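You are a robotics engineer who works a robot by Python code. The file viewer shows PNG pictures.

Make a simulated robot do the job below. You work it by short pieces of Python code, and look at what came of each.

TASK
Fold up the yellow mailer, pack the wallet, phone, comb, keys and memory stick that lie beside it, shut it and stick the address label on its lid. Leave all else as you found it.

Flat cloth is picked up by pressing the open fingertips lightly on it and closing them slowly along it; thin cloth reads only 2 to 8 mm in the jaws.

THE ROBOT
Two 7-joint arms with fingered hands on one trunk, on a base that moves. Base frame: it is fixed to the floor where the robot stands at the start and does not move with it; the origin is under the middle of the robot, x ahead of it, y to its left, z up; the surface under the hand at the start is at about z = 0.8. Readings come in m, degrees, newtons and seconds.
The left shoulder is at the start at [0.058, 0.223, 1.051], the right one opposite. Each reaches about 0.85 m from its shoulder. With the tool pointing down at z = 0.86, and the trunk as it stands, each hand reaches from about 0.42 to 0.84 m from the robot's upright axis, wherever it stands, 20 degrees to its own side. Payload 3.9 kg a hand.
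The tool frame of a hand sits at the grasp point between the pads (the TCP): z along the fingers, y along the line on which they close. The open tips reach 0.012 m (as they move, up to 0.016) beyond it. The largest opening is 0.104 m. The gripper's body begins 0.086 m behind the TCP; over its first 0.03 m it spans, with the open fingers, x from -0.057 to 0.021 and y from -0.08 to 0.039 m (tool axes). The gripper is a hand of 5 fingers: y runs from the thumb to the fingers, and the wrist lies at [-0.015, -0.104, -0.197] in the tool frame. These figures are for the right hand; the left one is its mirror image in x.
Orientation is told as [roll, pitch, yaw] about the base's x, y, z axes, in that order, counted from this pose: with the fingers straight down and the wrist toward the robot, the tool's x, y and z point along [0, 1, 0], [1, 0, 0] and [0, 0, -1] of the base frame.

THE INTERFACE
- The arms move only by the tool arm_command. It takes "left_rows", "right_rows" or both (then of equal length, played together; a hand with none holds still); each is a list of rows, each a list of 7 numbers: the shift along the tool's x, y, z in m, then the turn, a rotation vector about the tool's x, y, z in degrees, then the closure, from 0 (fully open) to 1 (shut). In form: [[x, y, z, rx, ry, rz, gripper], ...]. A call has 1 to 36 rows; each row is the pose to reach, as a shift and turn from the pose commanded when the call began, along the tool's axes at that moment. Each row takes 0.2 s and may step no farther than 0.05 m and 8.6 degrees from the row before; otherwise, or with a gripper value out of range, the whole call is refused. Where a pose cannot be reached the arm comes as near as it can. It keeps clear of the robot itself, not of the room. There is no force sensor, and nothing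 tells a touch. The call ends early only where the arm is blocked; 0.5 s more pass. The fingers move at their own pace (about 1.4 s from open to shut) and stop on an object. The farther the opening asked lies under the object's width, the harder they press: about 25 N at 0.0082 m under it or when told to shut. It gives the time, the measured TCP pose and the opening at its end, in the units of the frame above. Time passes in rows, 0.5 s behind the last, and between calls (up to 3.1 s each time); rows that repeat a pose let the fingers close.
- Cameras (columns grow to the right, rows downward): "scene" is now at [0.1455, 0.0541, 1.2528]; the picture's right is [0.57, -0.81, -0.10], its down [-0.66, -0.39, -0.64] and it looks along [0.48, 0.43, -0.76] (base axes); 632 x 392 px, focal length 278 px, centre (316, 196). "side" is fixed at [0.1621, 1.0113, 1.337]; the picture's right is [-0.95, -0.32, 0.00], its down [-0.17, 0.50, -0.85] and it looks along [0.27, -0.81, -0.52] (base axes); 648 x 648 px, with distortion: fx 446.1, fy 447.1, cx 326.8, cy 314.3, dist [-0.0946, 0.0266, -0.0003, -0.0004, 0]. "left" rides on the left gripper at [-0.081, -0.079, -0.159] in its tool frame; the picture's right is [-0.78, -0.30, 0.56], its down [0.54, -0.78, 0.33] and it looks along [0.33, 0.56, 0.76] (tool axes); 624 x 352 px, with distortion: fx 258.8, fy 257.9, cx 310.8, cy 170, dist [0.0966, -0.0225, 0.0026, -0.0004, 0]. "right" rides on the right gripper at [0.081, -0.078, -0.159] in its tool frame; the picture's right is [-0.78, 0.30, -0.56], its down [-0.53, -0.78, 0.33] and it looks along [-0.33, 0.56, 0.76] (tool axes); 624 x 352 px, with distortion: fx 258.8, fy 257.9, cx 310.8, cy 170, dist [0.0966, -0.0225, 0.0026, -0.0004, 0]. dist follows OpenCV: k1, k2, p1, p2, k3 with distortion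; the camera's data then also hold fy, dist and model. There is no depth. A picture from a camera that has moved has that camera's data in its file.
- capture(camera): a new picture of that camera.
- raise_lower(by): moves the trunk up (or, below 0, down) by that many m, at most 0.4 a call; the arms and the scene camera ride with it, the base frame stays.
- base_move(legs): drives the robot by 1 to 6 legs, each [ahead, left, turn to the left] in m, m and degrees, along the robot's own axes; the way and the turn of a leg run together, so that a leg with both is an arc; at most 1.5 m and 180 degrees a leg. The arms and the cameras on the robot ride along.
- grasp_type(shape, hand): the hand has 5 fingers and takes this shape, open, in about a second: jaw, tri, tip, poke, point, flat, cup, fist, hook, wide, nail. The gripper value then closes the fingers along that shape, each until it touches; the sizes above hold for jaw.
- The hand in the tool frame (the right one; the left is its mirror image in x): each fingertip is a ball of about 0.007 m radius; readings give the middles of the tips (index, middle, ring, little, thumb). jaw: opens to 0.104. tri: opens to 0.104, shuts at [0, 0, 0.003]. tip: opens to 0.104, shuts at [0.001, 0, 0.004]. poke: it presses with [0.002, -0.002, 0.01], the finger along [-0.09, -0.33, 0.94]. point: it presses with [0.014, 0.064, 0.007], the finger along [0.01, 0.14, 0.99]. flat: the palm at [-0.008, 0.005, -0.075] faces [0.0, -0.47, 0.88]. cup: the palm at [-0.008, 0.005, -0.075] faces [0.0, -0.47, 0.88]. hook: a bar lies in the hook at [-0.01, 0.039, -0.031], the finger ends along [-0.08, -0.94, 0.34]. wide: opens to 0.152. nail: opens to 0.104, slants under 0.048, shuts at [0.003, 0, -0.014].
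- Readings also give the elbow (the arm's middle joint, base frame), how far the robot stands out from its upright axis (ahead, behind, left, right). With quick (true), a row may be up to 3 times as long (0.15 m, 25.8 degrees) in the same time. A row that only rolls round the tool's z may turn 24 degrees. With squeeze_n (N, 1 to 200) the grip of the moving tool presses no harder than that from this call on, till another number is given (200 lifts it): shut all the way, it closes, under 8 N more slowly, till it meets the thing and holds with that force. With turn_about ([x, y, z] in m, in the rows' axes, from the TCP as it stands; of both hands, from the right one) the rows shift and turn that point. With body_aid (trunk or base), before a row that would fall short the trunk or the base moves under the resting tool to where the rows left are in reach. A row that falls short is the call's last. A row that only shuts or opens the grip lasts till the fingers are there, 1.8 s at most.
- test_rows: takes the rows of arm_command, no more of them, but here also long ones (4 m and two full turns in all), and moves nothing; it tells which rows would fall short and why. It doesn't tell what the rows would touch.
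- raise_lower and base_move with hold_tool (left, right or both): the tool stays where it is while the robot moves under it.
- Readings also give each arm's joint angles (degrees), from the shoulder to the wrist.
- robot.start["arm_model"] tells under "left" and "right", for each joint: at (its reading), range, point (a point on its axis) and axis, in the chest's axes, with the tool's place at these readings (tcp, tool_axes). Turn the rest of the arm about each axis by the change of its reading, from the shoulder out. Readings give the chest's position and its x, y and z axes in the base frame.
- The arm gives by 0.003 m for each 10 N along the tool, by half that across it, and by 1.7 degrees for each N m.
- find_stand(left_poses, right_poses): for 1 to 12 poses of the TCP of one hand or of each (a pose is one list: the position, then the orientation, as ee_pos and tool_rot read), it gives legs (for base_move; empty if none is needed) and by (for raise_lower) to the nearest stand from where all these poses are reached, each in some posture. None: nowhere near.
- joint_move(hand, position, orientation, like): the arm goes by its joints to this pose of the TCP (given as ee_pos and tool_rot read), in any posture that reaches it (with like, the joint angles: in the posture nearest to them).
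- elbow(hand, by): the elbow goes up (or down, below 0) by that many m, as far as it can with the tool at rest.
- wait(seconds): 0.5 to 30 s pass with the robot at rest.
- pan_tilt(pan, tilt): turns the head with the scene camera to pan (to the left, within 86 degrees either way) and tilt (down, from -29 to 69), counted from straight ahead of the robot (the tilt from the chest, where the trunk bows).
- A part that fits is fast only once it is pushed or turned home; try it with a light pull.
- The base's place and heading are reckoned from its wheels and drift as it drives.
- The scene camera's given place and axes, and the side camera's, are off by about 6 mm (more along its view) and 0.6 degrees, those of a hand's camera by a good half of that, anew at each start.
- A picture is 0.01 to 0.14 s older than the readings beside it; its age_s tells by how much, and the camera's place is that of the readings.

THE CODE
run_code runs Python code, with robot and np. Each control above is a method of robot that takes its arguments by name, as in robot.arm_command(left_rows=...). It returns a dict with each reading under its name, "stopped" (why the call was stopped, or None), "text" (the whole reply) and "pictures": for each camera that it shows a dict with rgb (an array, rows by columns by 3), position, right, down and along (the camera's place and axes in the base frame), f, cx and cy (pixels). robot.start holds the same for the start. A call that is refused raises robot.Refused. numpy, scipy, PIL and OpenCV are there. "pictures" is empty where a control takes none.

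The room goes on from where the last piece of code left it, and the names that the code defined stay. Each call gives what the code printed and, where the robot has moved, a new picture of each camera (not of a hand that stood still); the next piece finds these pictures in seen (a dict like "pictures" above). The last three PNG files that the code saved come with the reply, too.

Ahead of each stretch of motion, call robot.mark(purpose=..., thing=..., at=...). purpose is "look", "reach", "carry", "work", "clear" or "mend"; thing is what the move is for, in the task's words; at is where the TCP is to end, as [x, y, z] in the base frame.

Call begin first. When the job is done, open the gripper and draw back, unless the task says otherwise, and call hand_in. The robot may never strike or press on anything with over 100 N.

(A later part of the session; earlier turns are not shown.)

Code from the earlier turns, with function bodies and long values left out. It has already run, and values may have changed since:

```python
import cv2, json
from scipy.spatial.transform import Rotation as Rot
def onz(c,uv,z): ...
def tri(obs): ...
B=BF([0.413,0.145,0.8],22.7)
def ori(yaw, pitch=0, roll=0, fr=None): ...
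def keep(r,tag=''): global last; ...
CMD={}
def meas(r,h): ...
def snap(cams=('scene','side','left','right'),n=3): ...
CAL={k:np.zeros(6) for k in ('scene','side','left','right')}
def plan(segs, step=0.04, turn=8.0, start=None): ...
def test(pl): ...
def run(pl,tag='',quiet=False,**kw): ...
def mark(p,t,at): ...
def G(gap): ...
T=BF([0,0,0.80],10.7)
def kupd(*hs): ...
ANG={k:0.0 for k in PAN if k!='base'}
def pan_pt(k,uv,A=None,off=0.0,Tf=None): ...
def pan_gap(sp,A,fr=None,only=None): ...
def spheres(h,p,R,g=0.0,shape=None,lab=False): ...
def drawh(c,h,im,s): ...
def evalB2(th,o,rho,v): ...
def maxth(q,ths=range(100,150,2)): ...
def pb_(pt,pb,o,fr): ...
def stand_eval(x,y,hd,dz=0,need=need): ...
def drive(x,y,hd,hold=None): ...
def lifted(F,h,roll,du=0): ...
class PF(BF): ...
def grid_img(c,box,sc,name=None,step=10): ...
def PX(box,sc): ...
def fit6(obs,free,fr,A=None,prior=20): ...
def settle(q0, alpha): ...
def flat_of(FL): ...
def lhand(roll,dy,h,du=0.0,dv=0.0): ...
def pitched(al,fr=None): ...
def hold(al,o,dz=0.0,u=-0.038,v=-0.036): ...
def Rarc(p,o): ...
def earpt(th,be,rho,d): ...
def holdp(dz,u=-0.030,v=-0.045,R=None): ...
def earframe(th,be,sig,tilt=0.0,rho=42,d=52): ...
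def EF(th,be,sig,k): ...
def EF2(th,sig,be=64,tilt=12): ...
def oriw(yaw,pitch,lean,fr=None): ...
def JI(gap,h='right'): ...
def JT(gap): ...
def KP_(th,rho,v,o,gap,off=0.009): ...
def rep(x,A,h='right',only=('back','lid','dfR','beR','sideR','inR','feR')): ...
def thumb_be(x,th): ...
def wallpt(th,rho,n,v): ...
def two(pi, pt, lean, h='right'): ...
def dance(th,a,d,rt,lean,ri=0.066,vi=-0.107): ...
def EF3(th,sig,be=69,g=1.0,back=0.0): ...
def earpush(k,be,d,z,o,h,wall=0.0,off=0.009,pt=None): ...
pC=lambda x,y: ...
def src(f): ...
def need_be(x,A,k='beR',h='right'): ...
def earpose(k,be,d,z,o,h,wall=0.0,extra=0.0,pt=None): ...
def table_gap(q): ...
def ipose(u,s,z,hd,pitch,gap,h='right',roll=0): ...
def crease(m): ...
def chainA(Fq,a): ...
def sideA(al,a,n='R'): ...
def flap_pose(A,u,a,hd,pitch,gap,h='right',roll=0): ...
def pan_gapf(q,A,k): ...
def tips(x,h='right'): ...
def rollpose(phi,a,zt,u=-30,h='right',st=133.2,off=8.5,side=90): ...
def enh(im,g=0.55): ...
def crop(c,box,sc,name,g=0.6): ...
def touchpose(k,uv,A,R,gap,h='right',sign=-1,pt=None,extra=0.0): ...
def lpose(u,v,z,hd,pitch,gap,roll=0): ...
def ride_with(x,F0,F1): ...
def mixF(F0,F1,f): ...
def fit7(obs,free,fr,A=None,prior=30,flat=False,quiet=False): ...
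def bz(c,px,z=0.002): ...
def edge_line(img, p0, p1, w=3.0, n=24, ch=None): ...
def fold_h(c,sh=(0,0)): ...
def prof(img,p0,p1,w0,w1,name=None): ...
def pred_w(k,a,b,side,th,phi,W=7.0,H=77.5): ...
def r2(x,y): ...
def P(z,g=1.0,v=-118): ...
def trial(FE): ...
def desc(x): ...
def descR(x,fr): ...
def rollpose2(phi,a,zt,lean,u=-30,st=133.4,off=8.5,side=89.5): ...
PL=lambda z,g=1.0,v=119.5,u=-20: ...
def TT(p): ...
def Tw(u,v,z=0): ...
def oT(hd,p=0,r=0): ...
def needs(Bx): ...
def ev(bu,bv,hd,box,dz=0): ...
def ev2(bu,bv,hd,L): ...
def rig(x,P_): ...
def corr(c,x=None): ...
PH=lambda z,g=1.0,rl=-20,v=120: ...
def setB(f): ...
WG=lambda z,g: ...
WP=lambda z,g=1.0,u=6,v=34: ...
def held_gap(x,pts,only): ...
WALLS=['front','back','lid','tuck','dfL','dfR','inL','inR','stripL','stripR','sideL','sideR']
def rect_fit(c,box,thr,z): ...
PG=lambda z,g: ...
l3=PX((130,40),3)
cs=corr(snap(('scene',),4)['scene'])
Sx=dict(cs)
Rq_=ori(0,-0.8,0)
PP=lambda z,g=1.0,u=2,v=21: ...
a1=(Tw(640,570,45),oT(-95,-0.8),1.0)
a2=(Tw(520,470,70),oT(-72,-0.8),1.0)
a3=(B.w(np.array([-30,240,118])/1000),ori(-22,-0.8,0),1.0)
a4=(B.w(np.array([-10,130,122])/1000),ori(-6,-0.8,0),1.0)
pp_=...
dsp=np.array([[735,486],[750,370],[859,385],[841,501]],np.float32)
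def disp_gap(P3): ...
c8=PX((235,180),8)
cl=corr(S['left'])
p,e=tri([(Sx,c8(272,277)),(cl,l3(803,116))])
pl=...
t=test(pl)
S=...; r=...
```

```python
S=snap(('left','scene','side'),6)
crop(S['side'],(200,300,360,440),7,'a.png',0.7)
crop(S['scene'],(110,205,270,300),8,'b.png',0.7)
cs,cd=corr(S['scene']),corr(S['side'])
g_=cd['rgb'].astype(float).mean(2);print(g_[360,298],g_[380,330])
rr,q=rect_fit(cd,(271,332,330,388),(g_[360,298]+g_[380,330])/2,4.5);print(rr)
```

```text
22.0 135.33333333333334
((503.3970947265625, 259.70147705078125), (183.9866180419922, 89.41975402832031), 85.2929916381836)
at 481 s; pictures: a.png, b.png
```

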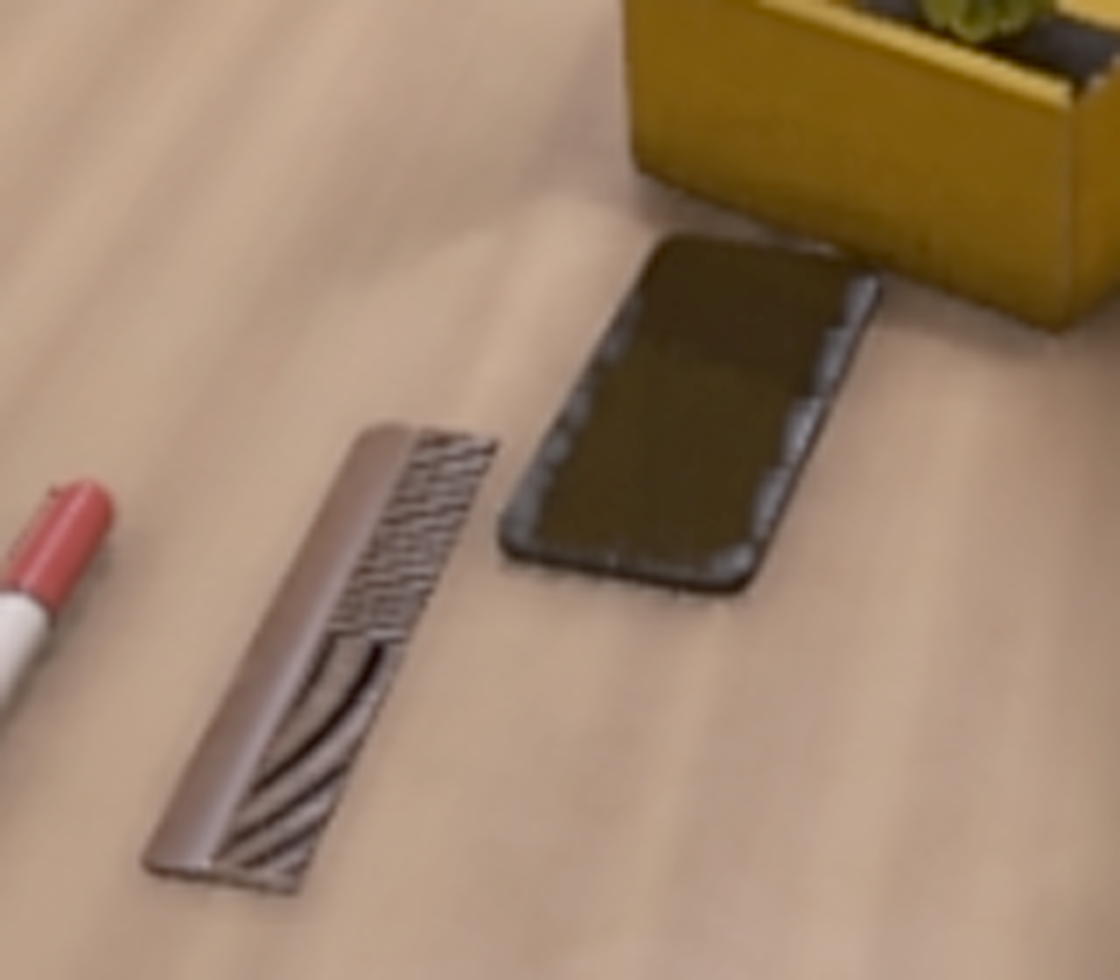

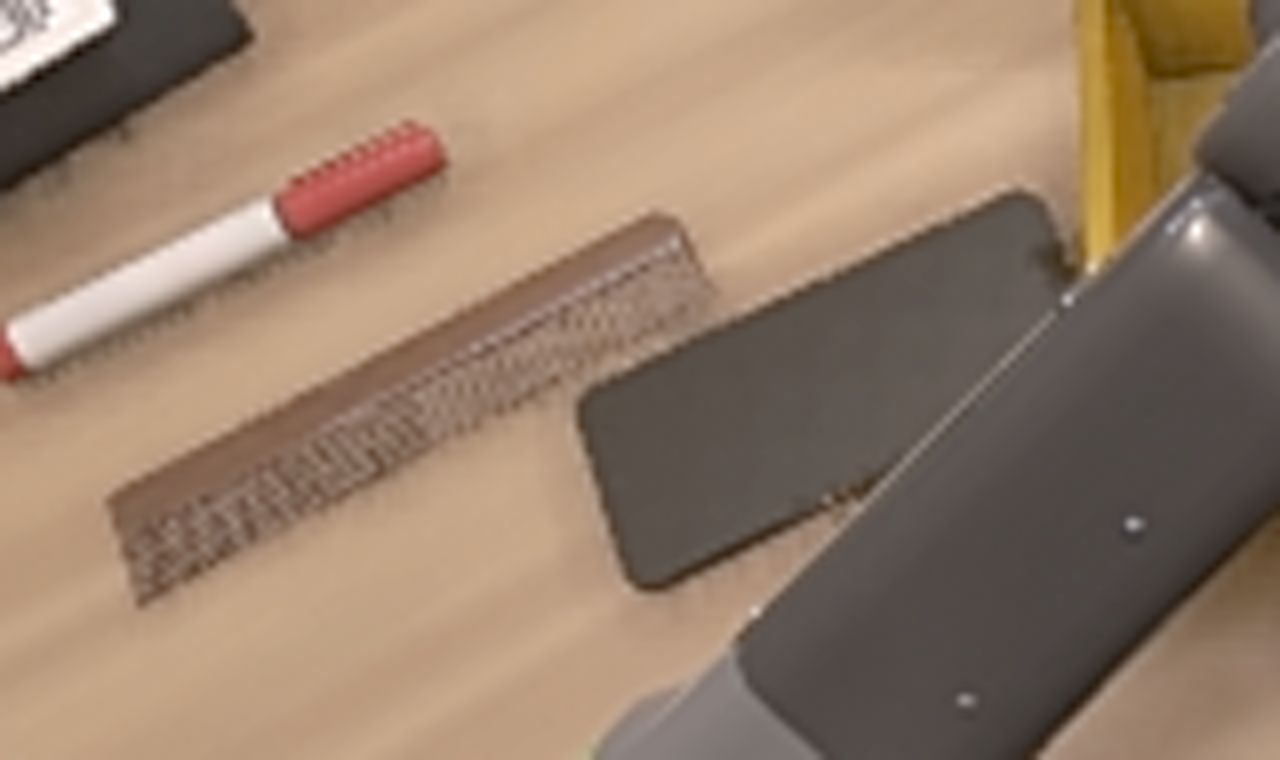

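```python
c8=PX((110,205),8);z8=T.c[2]+0.008
for k,pts in (('far',[(600,385),(800,289),(990,198)]),('left',[(578,420),(622,560)]),('near',[(670,586),(880,486)]),('right',[(1045,210),(1072,270)])):
    print(k,TT(onz(cs,[c8(*q) for q in pts],z8))[:,:2].tolist())
print('comb',TT(onz(cs,[c8(106,499),c8(140,606),c8(719,297),c8(672,206)],T.c[2]+0.002))[:,:2].tolist())
s7=PX((200,300),7);print('side',TT(onz(cd,[s7(495,545),s7(745,585),s7(885,270),s7(665,228)],z8))[:,:2].tolist())
print('box corner',TT(B.w([-0.079,0.125,0])),TT(B.w([0.079,0.125,0])),TT(pan_pt('dfL',(280,183))@B.R.T+B.c))
```

```text
far [[552.2, 323.1], [545.8, 260.4], [539.2, 197.7]]
left [[545.3, 332.7], [495.8, 338.7]]
near [[480.1, 330.5], [471.5, 268.4]]
right [[524.7, 185.5], [500.6, 188.7]]
comb [[609.3, 456.4], [569.9, 457.4], [562.3, 282.4], [602.0, 281.6]]
side [[549.6, 341.6], [481.6, 347.6], [466.5, 201.1], [535.7, 188.9]]
box corner [[412.8 211.6   0. ]] [[554.3 141.2   0. ]] [[591.7 187.3 201.3]]
at 481 s; pictures: none, as the robot has not moved
```

```python
kupd('left')
cp=Tw(509.2,261.8);Rh_=oT(-5.9,-0.8)
PG=lambda z,g,dx=0.001:(cp+[0,0,z/1000]-Rh_@[dx,0,0],Rh_,g)
pl=plan([dict(left=(B.w(np.array([-8,30,110])/1000),ori(2,0,0),0.8)),dict(left=(B.w(np.array([-12,150,118])/1000),ori(12,0,0),0.45)),dict(left=PG(90,0.25)),dict(left=PG(45,0.2))])
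print([min(v[0] for v in pan_gap(spheres('left',*x),ANG,only=WALLS).values()) for x in pl['left']+[PG(12,0.2)]])
t=test({'left':pl['left']+[PG(12,0.2)]})
if 'short' not in t['text']:
    mark('mend','phone',PG(12,0)[0]);r=run(pl)
    r=keep(robot.grasp_type(shape='tri',hand='left'));CMD['left'][2]=0.0;print(r['left_fingertips'],r['left_finger_gap'],r['stopped'])
    S=snap(('left','scene'),4)
    crop(S['left'],(130,40,530,352),3,'a.png',0.6)
```

```text
[43, 51, 35, 25, 25, 32, 41, 59, 61, 60, 60]
TEST 11 every row is in reach
left fingertips at the last pose, as now bent (base frame): [[0.456, 0.348, 0.809], [0.453, 0.365, 0.81], [0.453, 0.383, 0.813], [0.453, 0.397, 0.825], [0.45, 0.355, 0.812]]
t 483.2 rows 10
  left box [-16.9 214.8  47.3] err mm [-2.2  2.9  2.3] rot err 0.2 gap 0.0777 q [4.6, 25.2, -30.6, 123.0, -6.4, -93.2, 57.4]
  right box [ -71.3 -286.6  135.2] err mm [0.5 2.9 0.2] rot err 0.2 gap 0.0732 q [94.9, 84.2, -117.9, 115.6, 109.2, -40.3, -49.6]
[[-0.0084, 0.0597, 0.0034], [0.0087, 0.0592, 0.0041], [0.0249, -0.0067, -0.0523], [0.0372, -0.0092, -0.0568], [-0.0003, -0.0592, 0.0023]] 0.0978 None
at 489 s; pictures: scene, left, side, a.png
```

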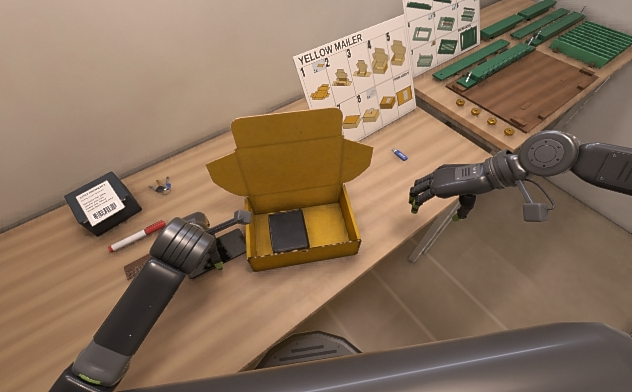

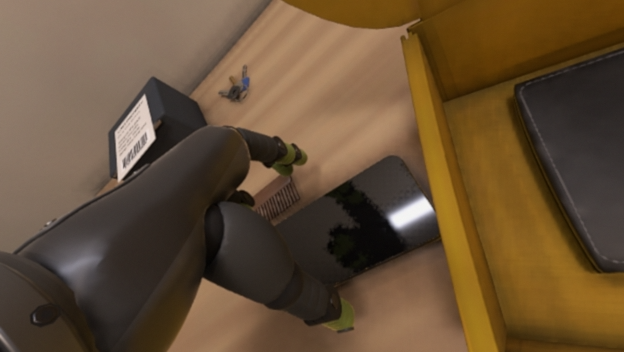

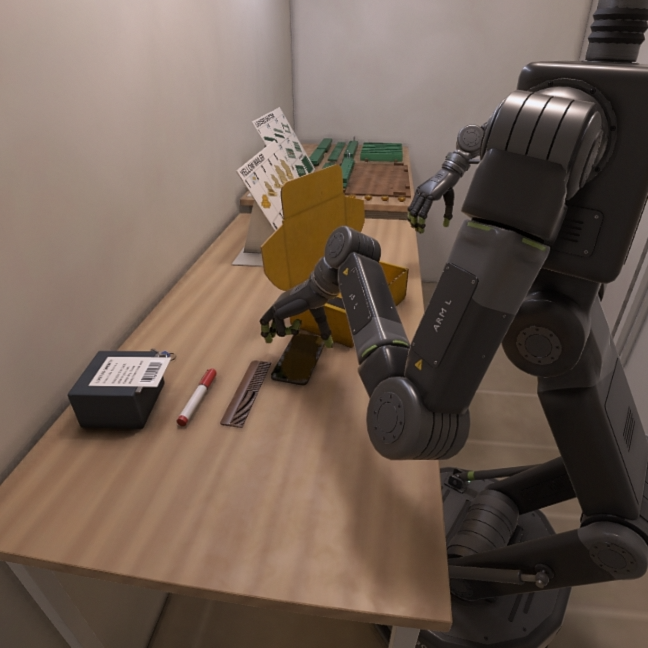

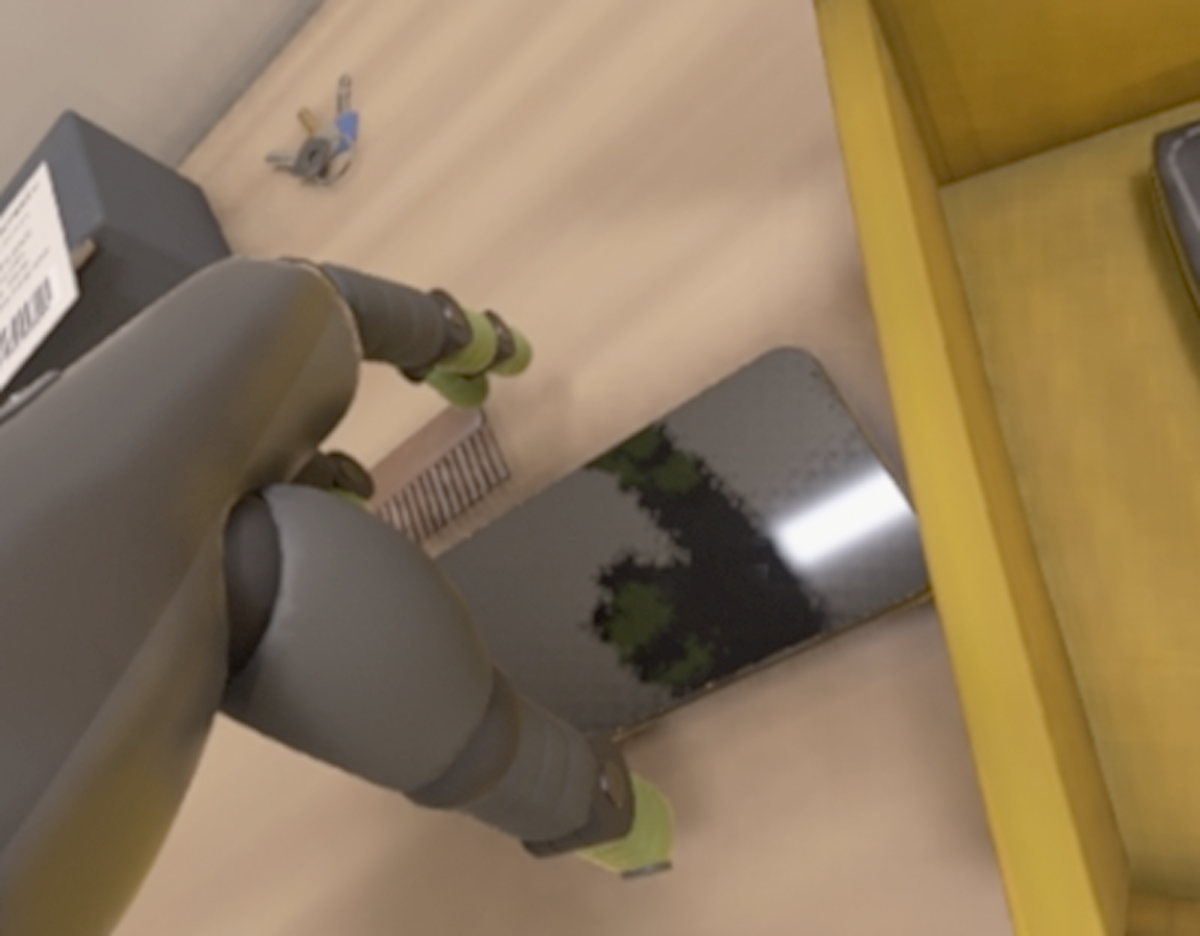

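```python
p,R=meas(last,'left');CAL['left_full']=CAL['left'].copy();CAL['left']=CAL['left_full']*0.5
c=corr(S['left'])
for k,pts,z in (('far edge',[(437,556),(600,457),(765,354)],8),('near top edge',[(620,738),(780,658),(925,592)],8),('end',[(820,367),(912,512)],8),('comb',[(511,478),(483,410),(420,545)],2)):
    w=onz(c,[l3(*q) for q in pts],T.c[2]+z/1000);print('  ',k,np.round((w-p)@R*1000,1)[:,:2].tolist(),TT(w)[:,:2].tolist())
print(TT(p),np.round(Rot.from_matrix(Rh_.T@R).as_rotvec(degrees=True),2))
S_keys=S['left'];crop(S['left'],(205,55,265,110),16,'a.png',0.7)
```

```text
far edge [[57.8, 38.4], [-9.0, 37.0], [-66.0, 37.0]] [[551.9, 317.9], [543.6, 251.6], [537.6, 195.0]]
   near top edge [[15.8, -35.2], [-31.7, -34.6], [-67.9, -34.7]] [[474.3, 283.9], [470.0, 236.6], [466.1, 200.5]]
   end [[-76.1, 25.0], [-75.1, -18.3]] [[524.7, 186.2], [481.6, 191.7]]
   comb [[25.5, 51.6], [27.6, 81.7], [67.9, 49.1]] [[561.6, 284.5], [591.7, 283.4], [563.5, 326.9]]
[[508.2 264.5  47.3]] [-0.1  -0.1   0.08]
at 489 s; pictures: a.png
```

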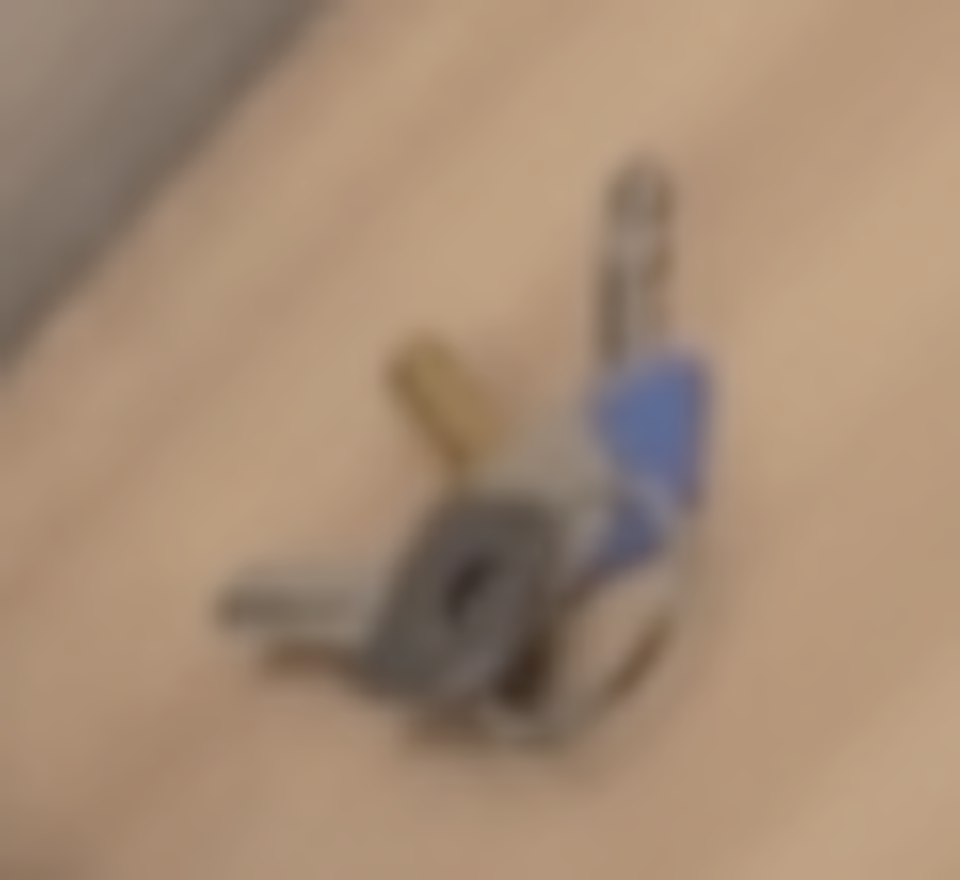

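```python
kupd('left');kupd('left')
cp=p+R@[-0.001,0.0011,0];cp[2]=T.c[2]
PG=lambda z,g:(cp+[0,0,z/1000],Rh_,g)
PP=lambda z,g=1.0,u=3,v=21:(B.w(np.array([u,v,z])/1000),Rq_,g)
def carry_phone():
    a1=(cp+T.R@[0,0.012,0.07],Rh_,1.0);a2=(B.w(np.array([-14,195,114])/1000),ori(12,-0.8,0),1.0)
    return plan([dict(left=a1,n=2),dict(left=a2,n=1),dict(left=PP(116,u=-6,v=60)),dict(left=PP(104,u=-2,v=24),n=1),dict(left=PP(60),n=2),dict(left=PP(37.5),n=2)],step=0.046,start={'left':PG(24,1.0),'right':CMD['right']})
pc=carry_phone();pp_=np.array([[a_,b_,c_] for a_ in np.linspace(-0.076,0.076,11) for b_ in np.linspace(-0.037,0.037,5) for c_ in (0.014,0.002)])
print([held_gap(x,pp_,WALLS) for x in pc['left']])
pd=plan([dict(left=PG(24,G(0.083)),n=3),dict(left=PG(11.0,G(0.083)),n=3)])
t=test({'left':pd['left']+[PG(24,1.0)]+pc['left']})
if 'short' not in t['text']:
    r=run(pd,quiet=True);print(r['left_finger_gap'],r['left_fingertips'],TT(meas(r,'left')[0]))
    r=run(plan([dict(left=PG(11.0,1.0),n=1),dict(left=PG(12.5,1.0),n=3)]),squeeze_n=14,quiet=True);g0=r['left_finger_gap'];print(g0,r['left_fingertips'],TT(meas(r,'left')[0]))
    if 0.070<g0<0.076:
        mark('carry','phone',PP(37.5)[0])
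        r=run(plan([dict(left=PG(24,1.0),n=2)]),quiet=True);g1=r['left_finger_gap'];print(g1,r['left_fingertips'],TT(meas(r,'left')[0]))
        if g1>max(0.0705,g0-0.0012):
            r=run(pc);print(r['left_fingertips'])
    S=snap(('left','scene'),2)
    crop(S['left'],(130,40,530,352),3,'a.png',0.6)
```

```text
[11, 16, 2, 20, 20, 21, 21, 20, 18, 20, 20, 20]
TEST 19 every row is in reach
left fingertips at the last pose, as now bent (base frame): [[0.475, 0.14, 0.833], [0.479, 0.156, 0.832], [0.421, 0.19, 0.893], [0.422, 0.201, 0.898], [0.363, 0.179, 0.836]]
0.0832 [[-0.0088, 0.0489, 0.004], [0.0089, 0.0483, 0.0039], [0.0252, -0.007, -0.0558], [0.0358, -0.0092, -0.0619], [0.0004, -0.0487, 0.0033]] [[508.  262.5  11.3]]
0.0669 [[-0.0088, 0.0403, 0.005], [0.0081, 0.0423, 0.0043], [0.0248, -0.0069, -0.0606], [0.0356, -0.007, -0.0669], [-0.0001, -0.0405, 0.0029]] [[507.8 261.9  12.8]]
at 494 s; pictures: scene, left, side, a.png
```

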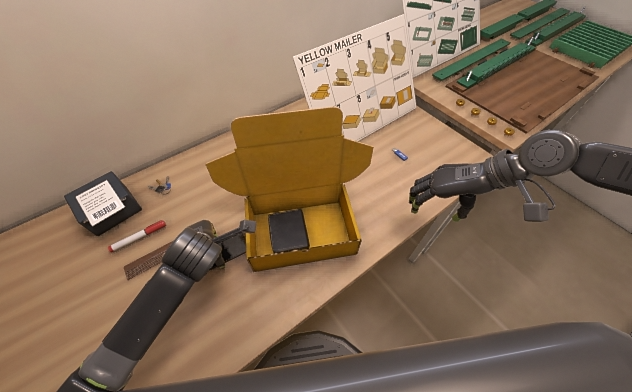

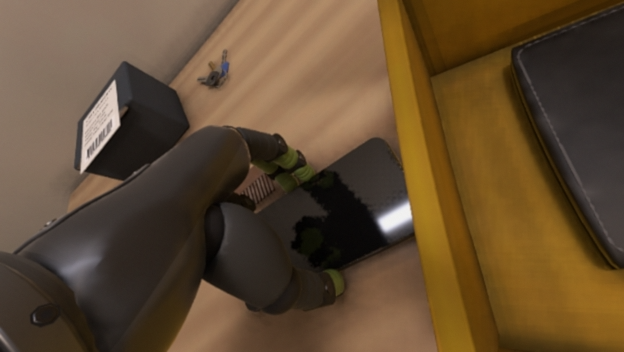

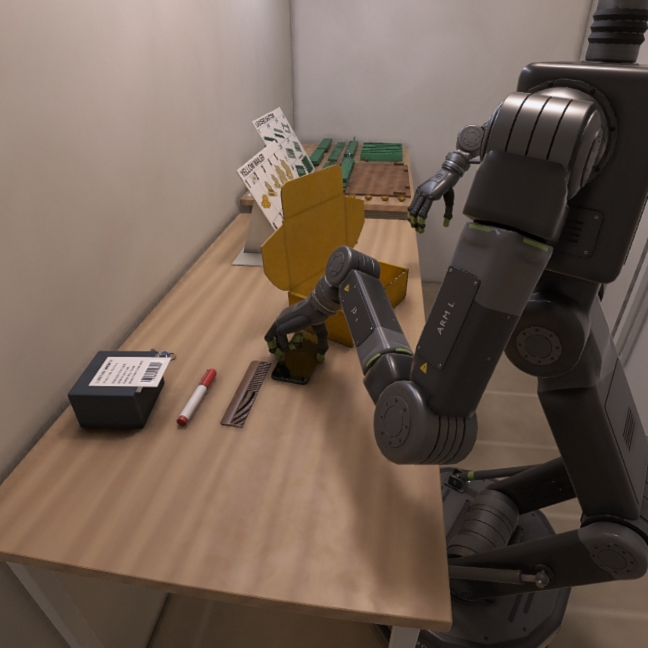

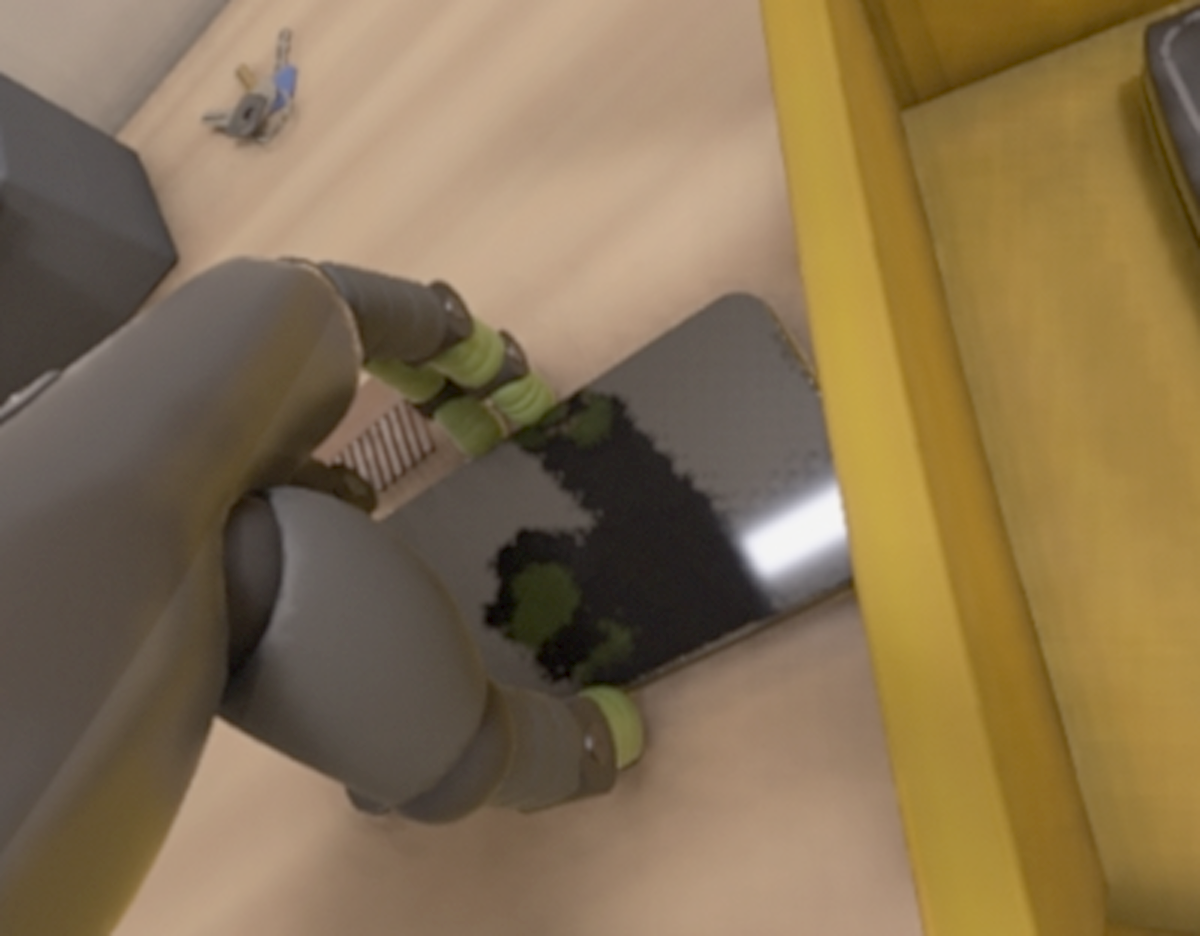

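```python
mark('mend','phone',PG(10,0)[0])
r=run(plan([dict(left=PG(12.5,G(0.080)),n=2),dict(left=PG(8.0,G(0.080)),n=3)]),quiet=True);print(r['left_finger_gap'],r['left_fingertips'],TT(meas(r,'left')[0]),TT(CMD['left'][0]))
S=snap(('left','side'),4)
crop(S['left'],(230,110,430,330),5,'a.png',0.6)
crop(S['side'],(250,310,350,400),11,'b.png',0.6)
```

```text
0.0788 [[-0.0093, 0.0473, 0.0045], [0.0079, 0.0464, 0.0034], [0.0246, -0.0066, -0.0558], [0.0367, -0.0077, -0.0622], [0.0014, -0.0473, 0.0031]] [[508.2 262.4  10.9]] [[509.2 263.4   8. ]]
at 497 s; pictures: scene, left, side, a.png, b.png
```

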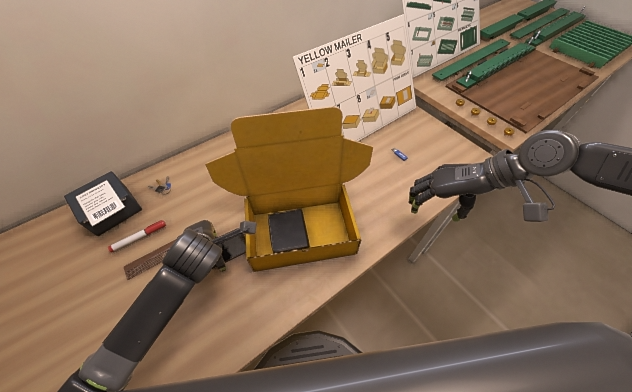

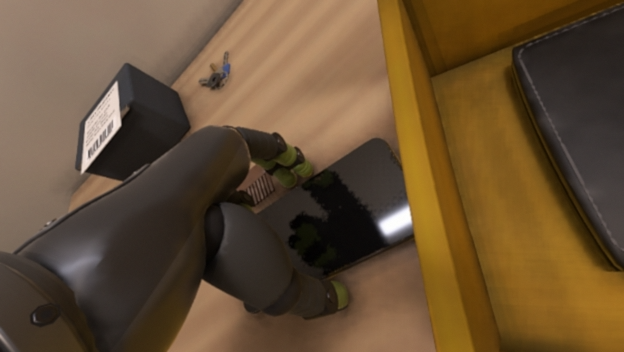

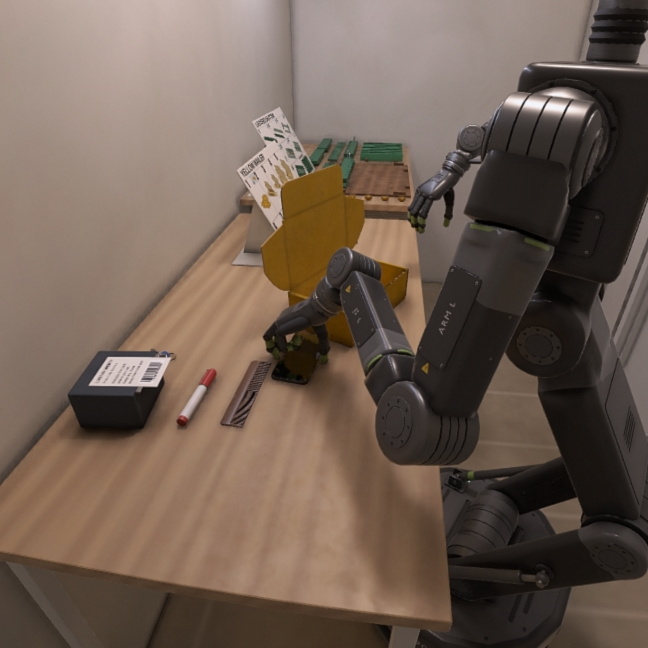

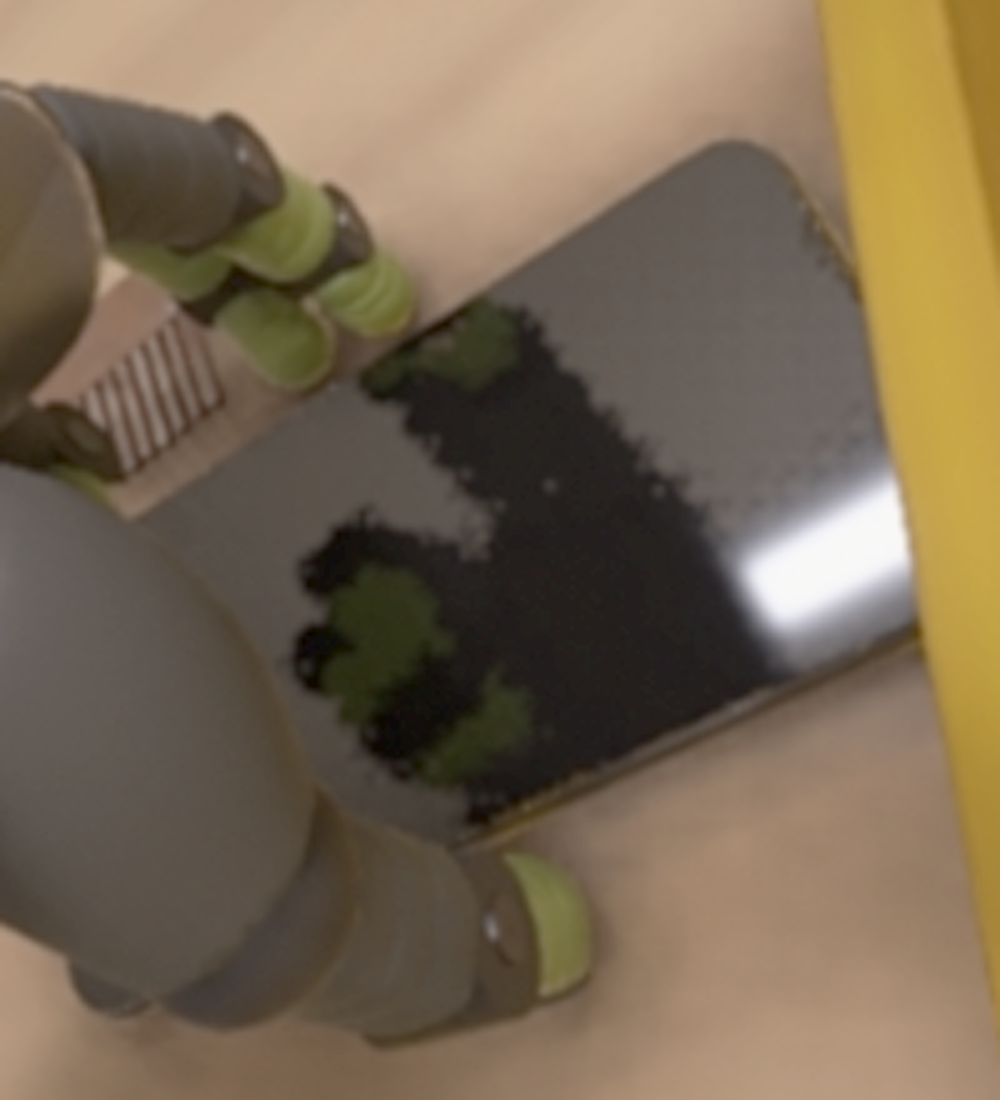

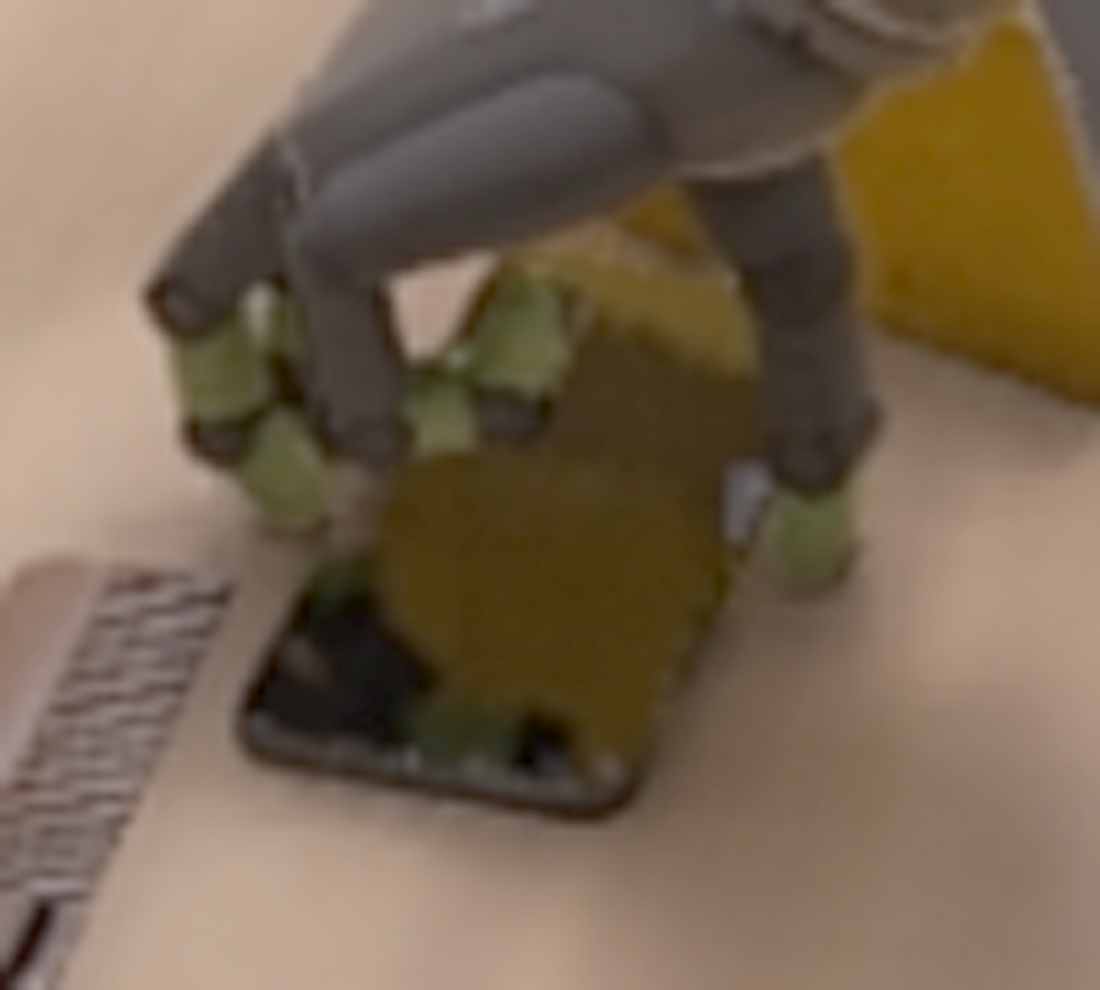

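```python
r=run(plan([dict(left=PG(9.0,1.0),n=1),dict(left=PG(9.0,1.0),n=3)]),squeeze_n=16,quiet=True);print(r['left_finger_gap'],r['left_fingertips'],TT(meas(r,'left')[0]),TT(CMD['left'][0]))
S=snap(('left','side'),2)
crop(S['left'],(230,110,430,330),5,'a.png',0.6)
crop(S['side'],(250,310,350,400),11,'b.png',0.6)
a1=(cp+T.R@[0,0.016,0.066],Rh_,1.0);a2=(cp+T.R@[-0.002,0.012,0.106],oT(-9,-0.8),1.0);a3=(B.w(np.array([-12,175,119])/1000),ori(10,-0.8,0),1.0)
pc=plan([dict(left=a1,n=1),dict(left=a2,n=1),dict(left=a3,n=1),dict(left=PP(117,u=-6,v=60)),dict(left=PP(104,u=-2,v=26),n=1),dict(left=PP(62),n=1),dict(left=PP(36.5),n=2)],step=0.048,start={'left':PG(24,1.0),'right':CMD['right']})
print([held_gap(x,pp_,WALLS) for x in pc['left']])
```

```text
0.0676 [[-0.0087, 0.0411, 0.0048], [0.0095, 0.0407, 0.0027], [0.0254, -0.0073, -0.0602], [0.0363, -0.008, -0.0658], [0.0001, -0.0421, 0.0027]] [[509.6 262.4  12.3]] [[509.2 263.4   9. ]]
[20, 20, 19, 24, 24, 23, 22, 18, 20, 20, 20]
at 498 s; pictures: scene, left, side, a.png, b.png
```

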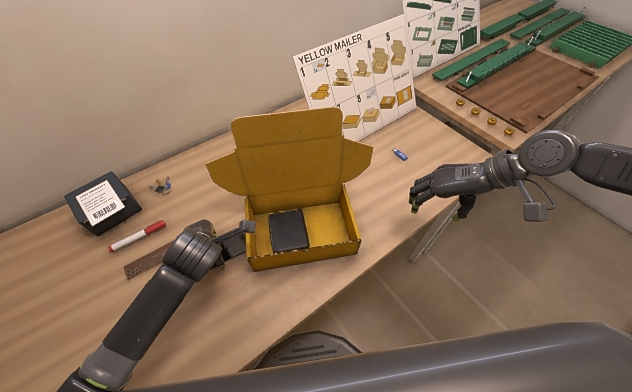

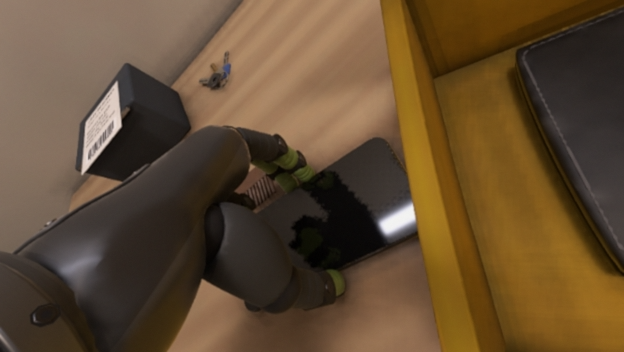

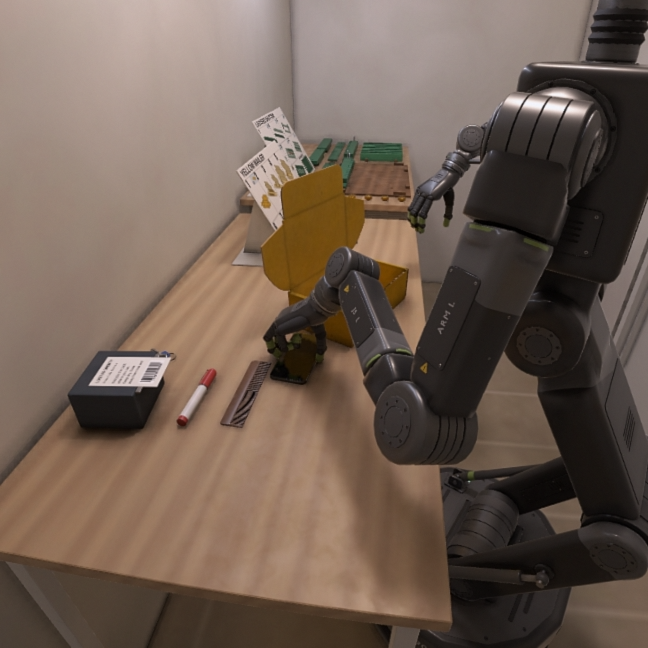

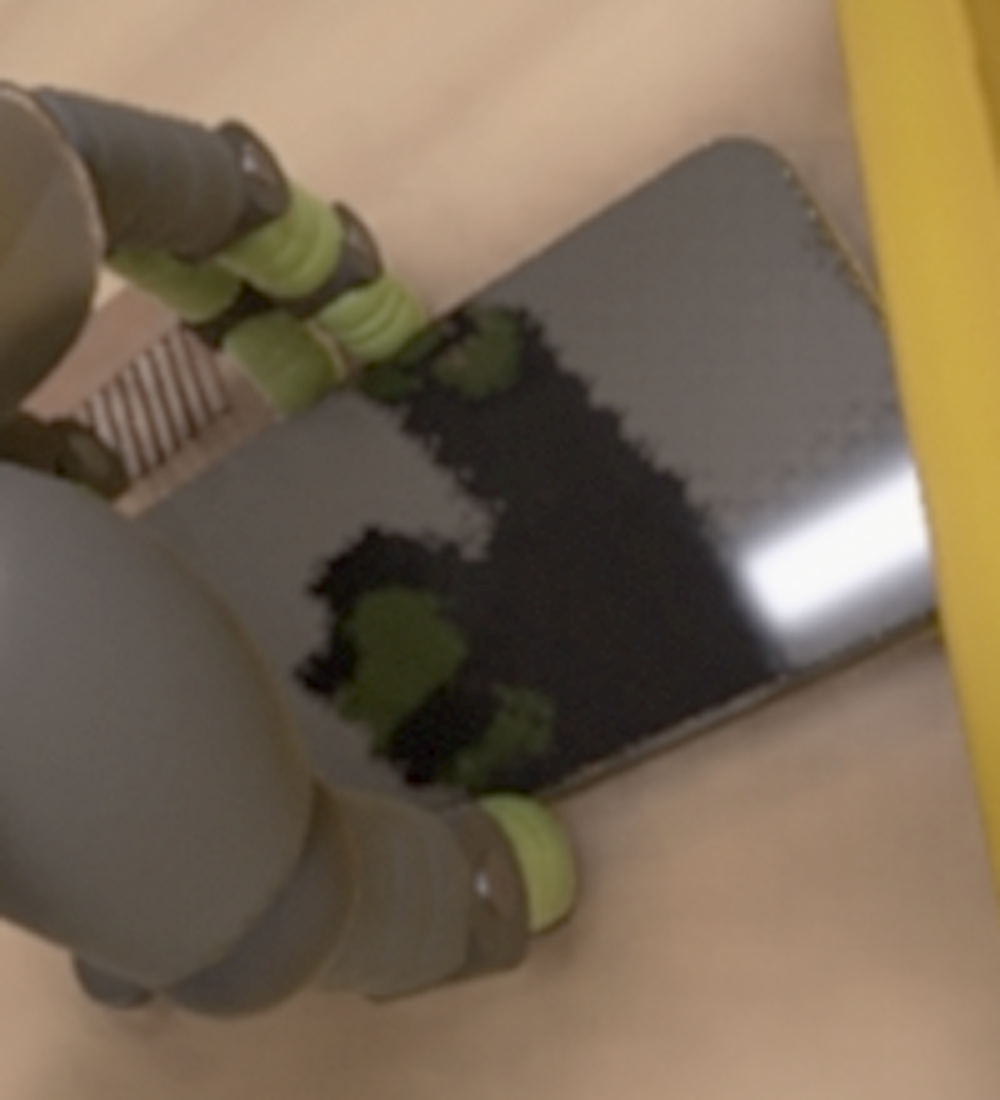

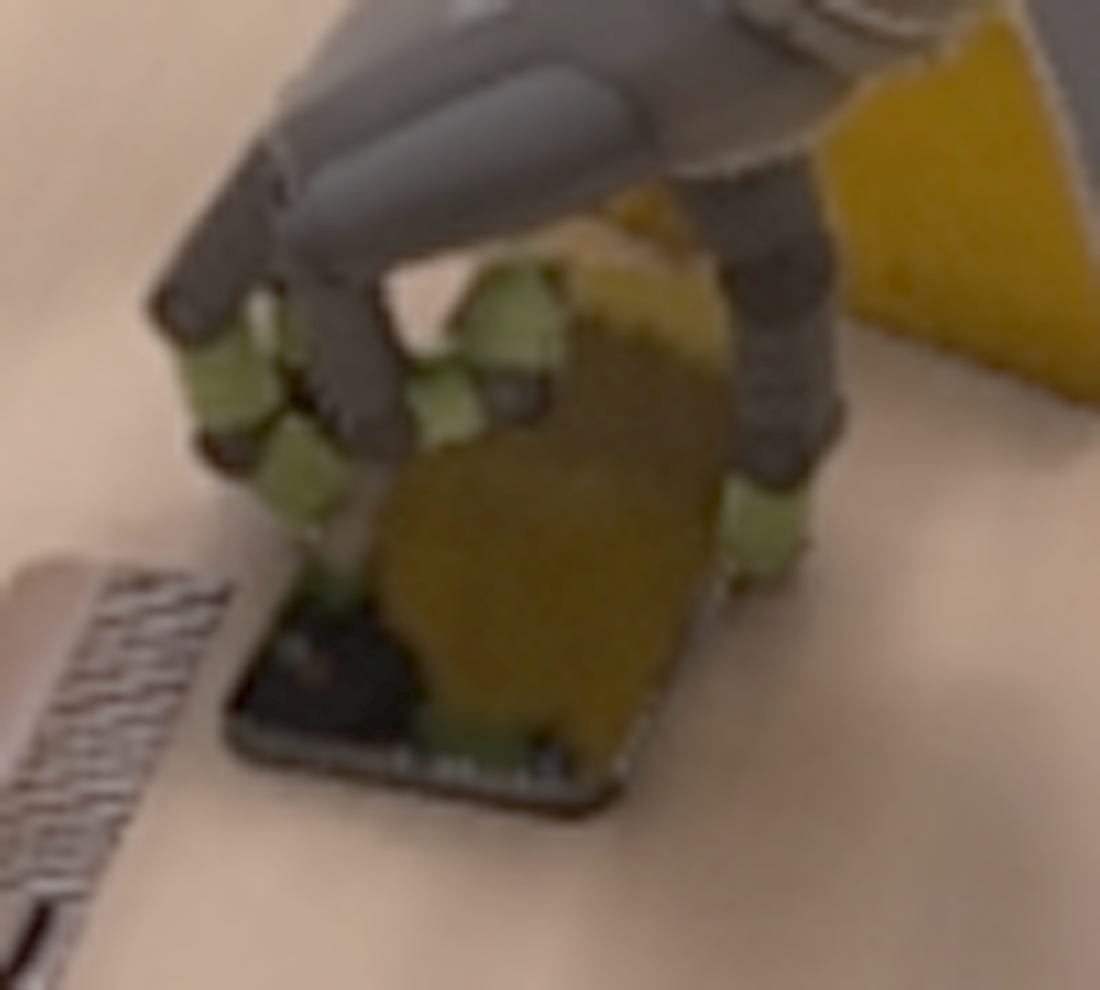

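```python
g0=last['left_finger_gap']
mark('carry','phone',PP(36.5)[0])
r=run(plan([dict(left=PG(24,1.0),n=2)]),quiet=True);g1=r['left_finger_gap'];ft=np.array(r['left_fingertips']);print(g1,ft[[0,1,4]].tolist(),TT(meas(r,'left')[0]))
if g1>g0-0.0015 and (ft[0,1]+ft[1,1])/2-ft[4,1]>0.0808:
    r=run(pc);print(r['left_fingertips'])
S=snap(('left','scene'),2)
crop(S['left'],(130,40,530,352),3,'a.png',0.6)
```

```text
0.0674 [[-0.0092, 0.04, 0.004], [0.009, 0.041, 0.0044], [0.0, -0.0425, 0.0026]] [[508.4 260.5  24.1]]
t 501.8 rows 11
  left box [ 4.7 20.3 41.6] err mm [ 1.7 -0.7  5.1] rot err 0.4 gap 0.0250 q [19.8, 7.4, -50.9, 105.5, -9.2, -90.0, 53.1]
  right box [ -71.2 -286.9  135.2] err mm [0.5 2.6 0.2] rot err 0.1 gap 0.0732 q [95.0, 84.1, -117.9, 115.8, 108.9, -40.3, -49.3]
[[-0.0088, 0.0206, 0.0042], [0.0094, 0.0202, 0.0039], [0.0247, -0.0065, -0.0556], [0.0364, -0.0086, -0.0627], [-0.0002, -0.018, 0.0025]]
at 502 s; pictures: scene, left, side, a.png
```

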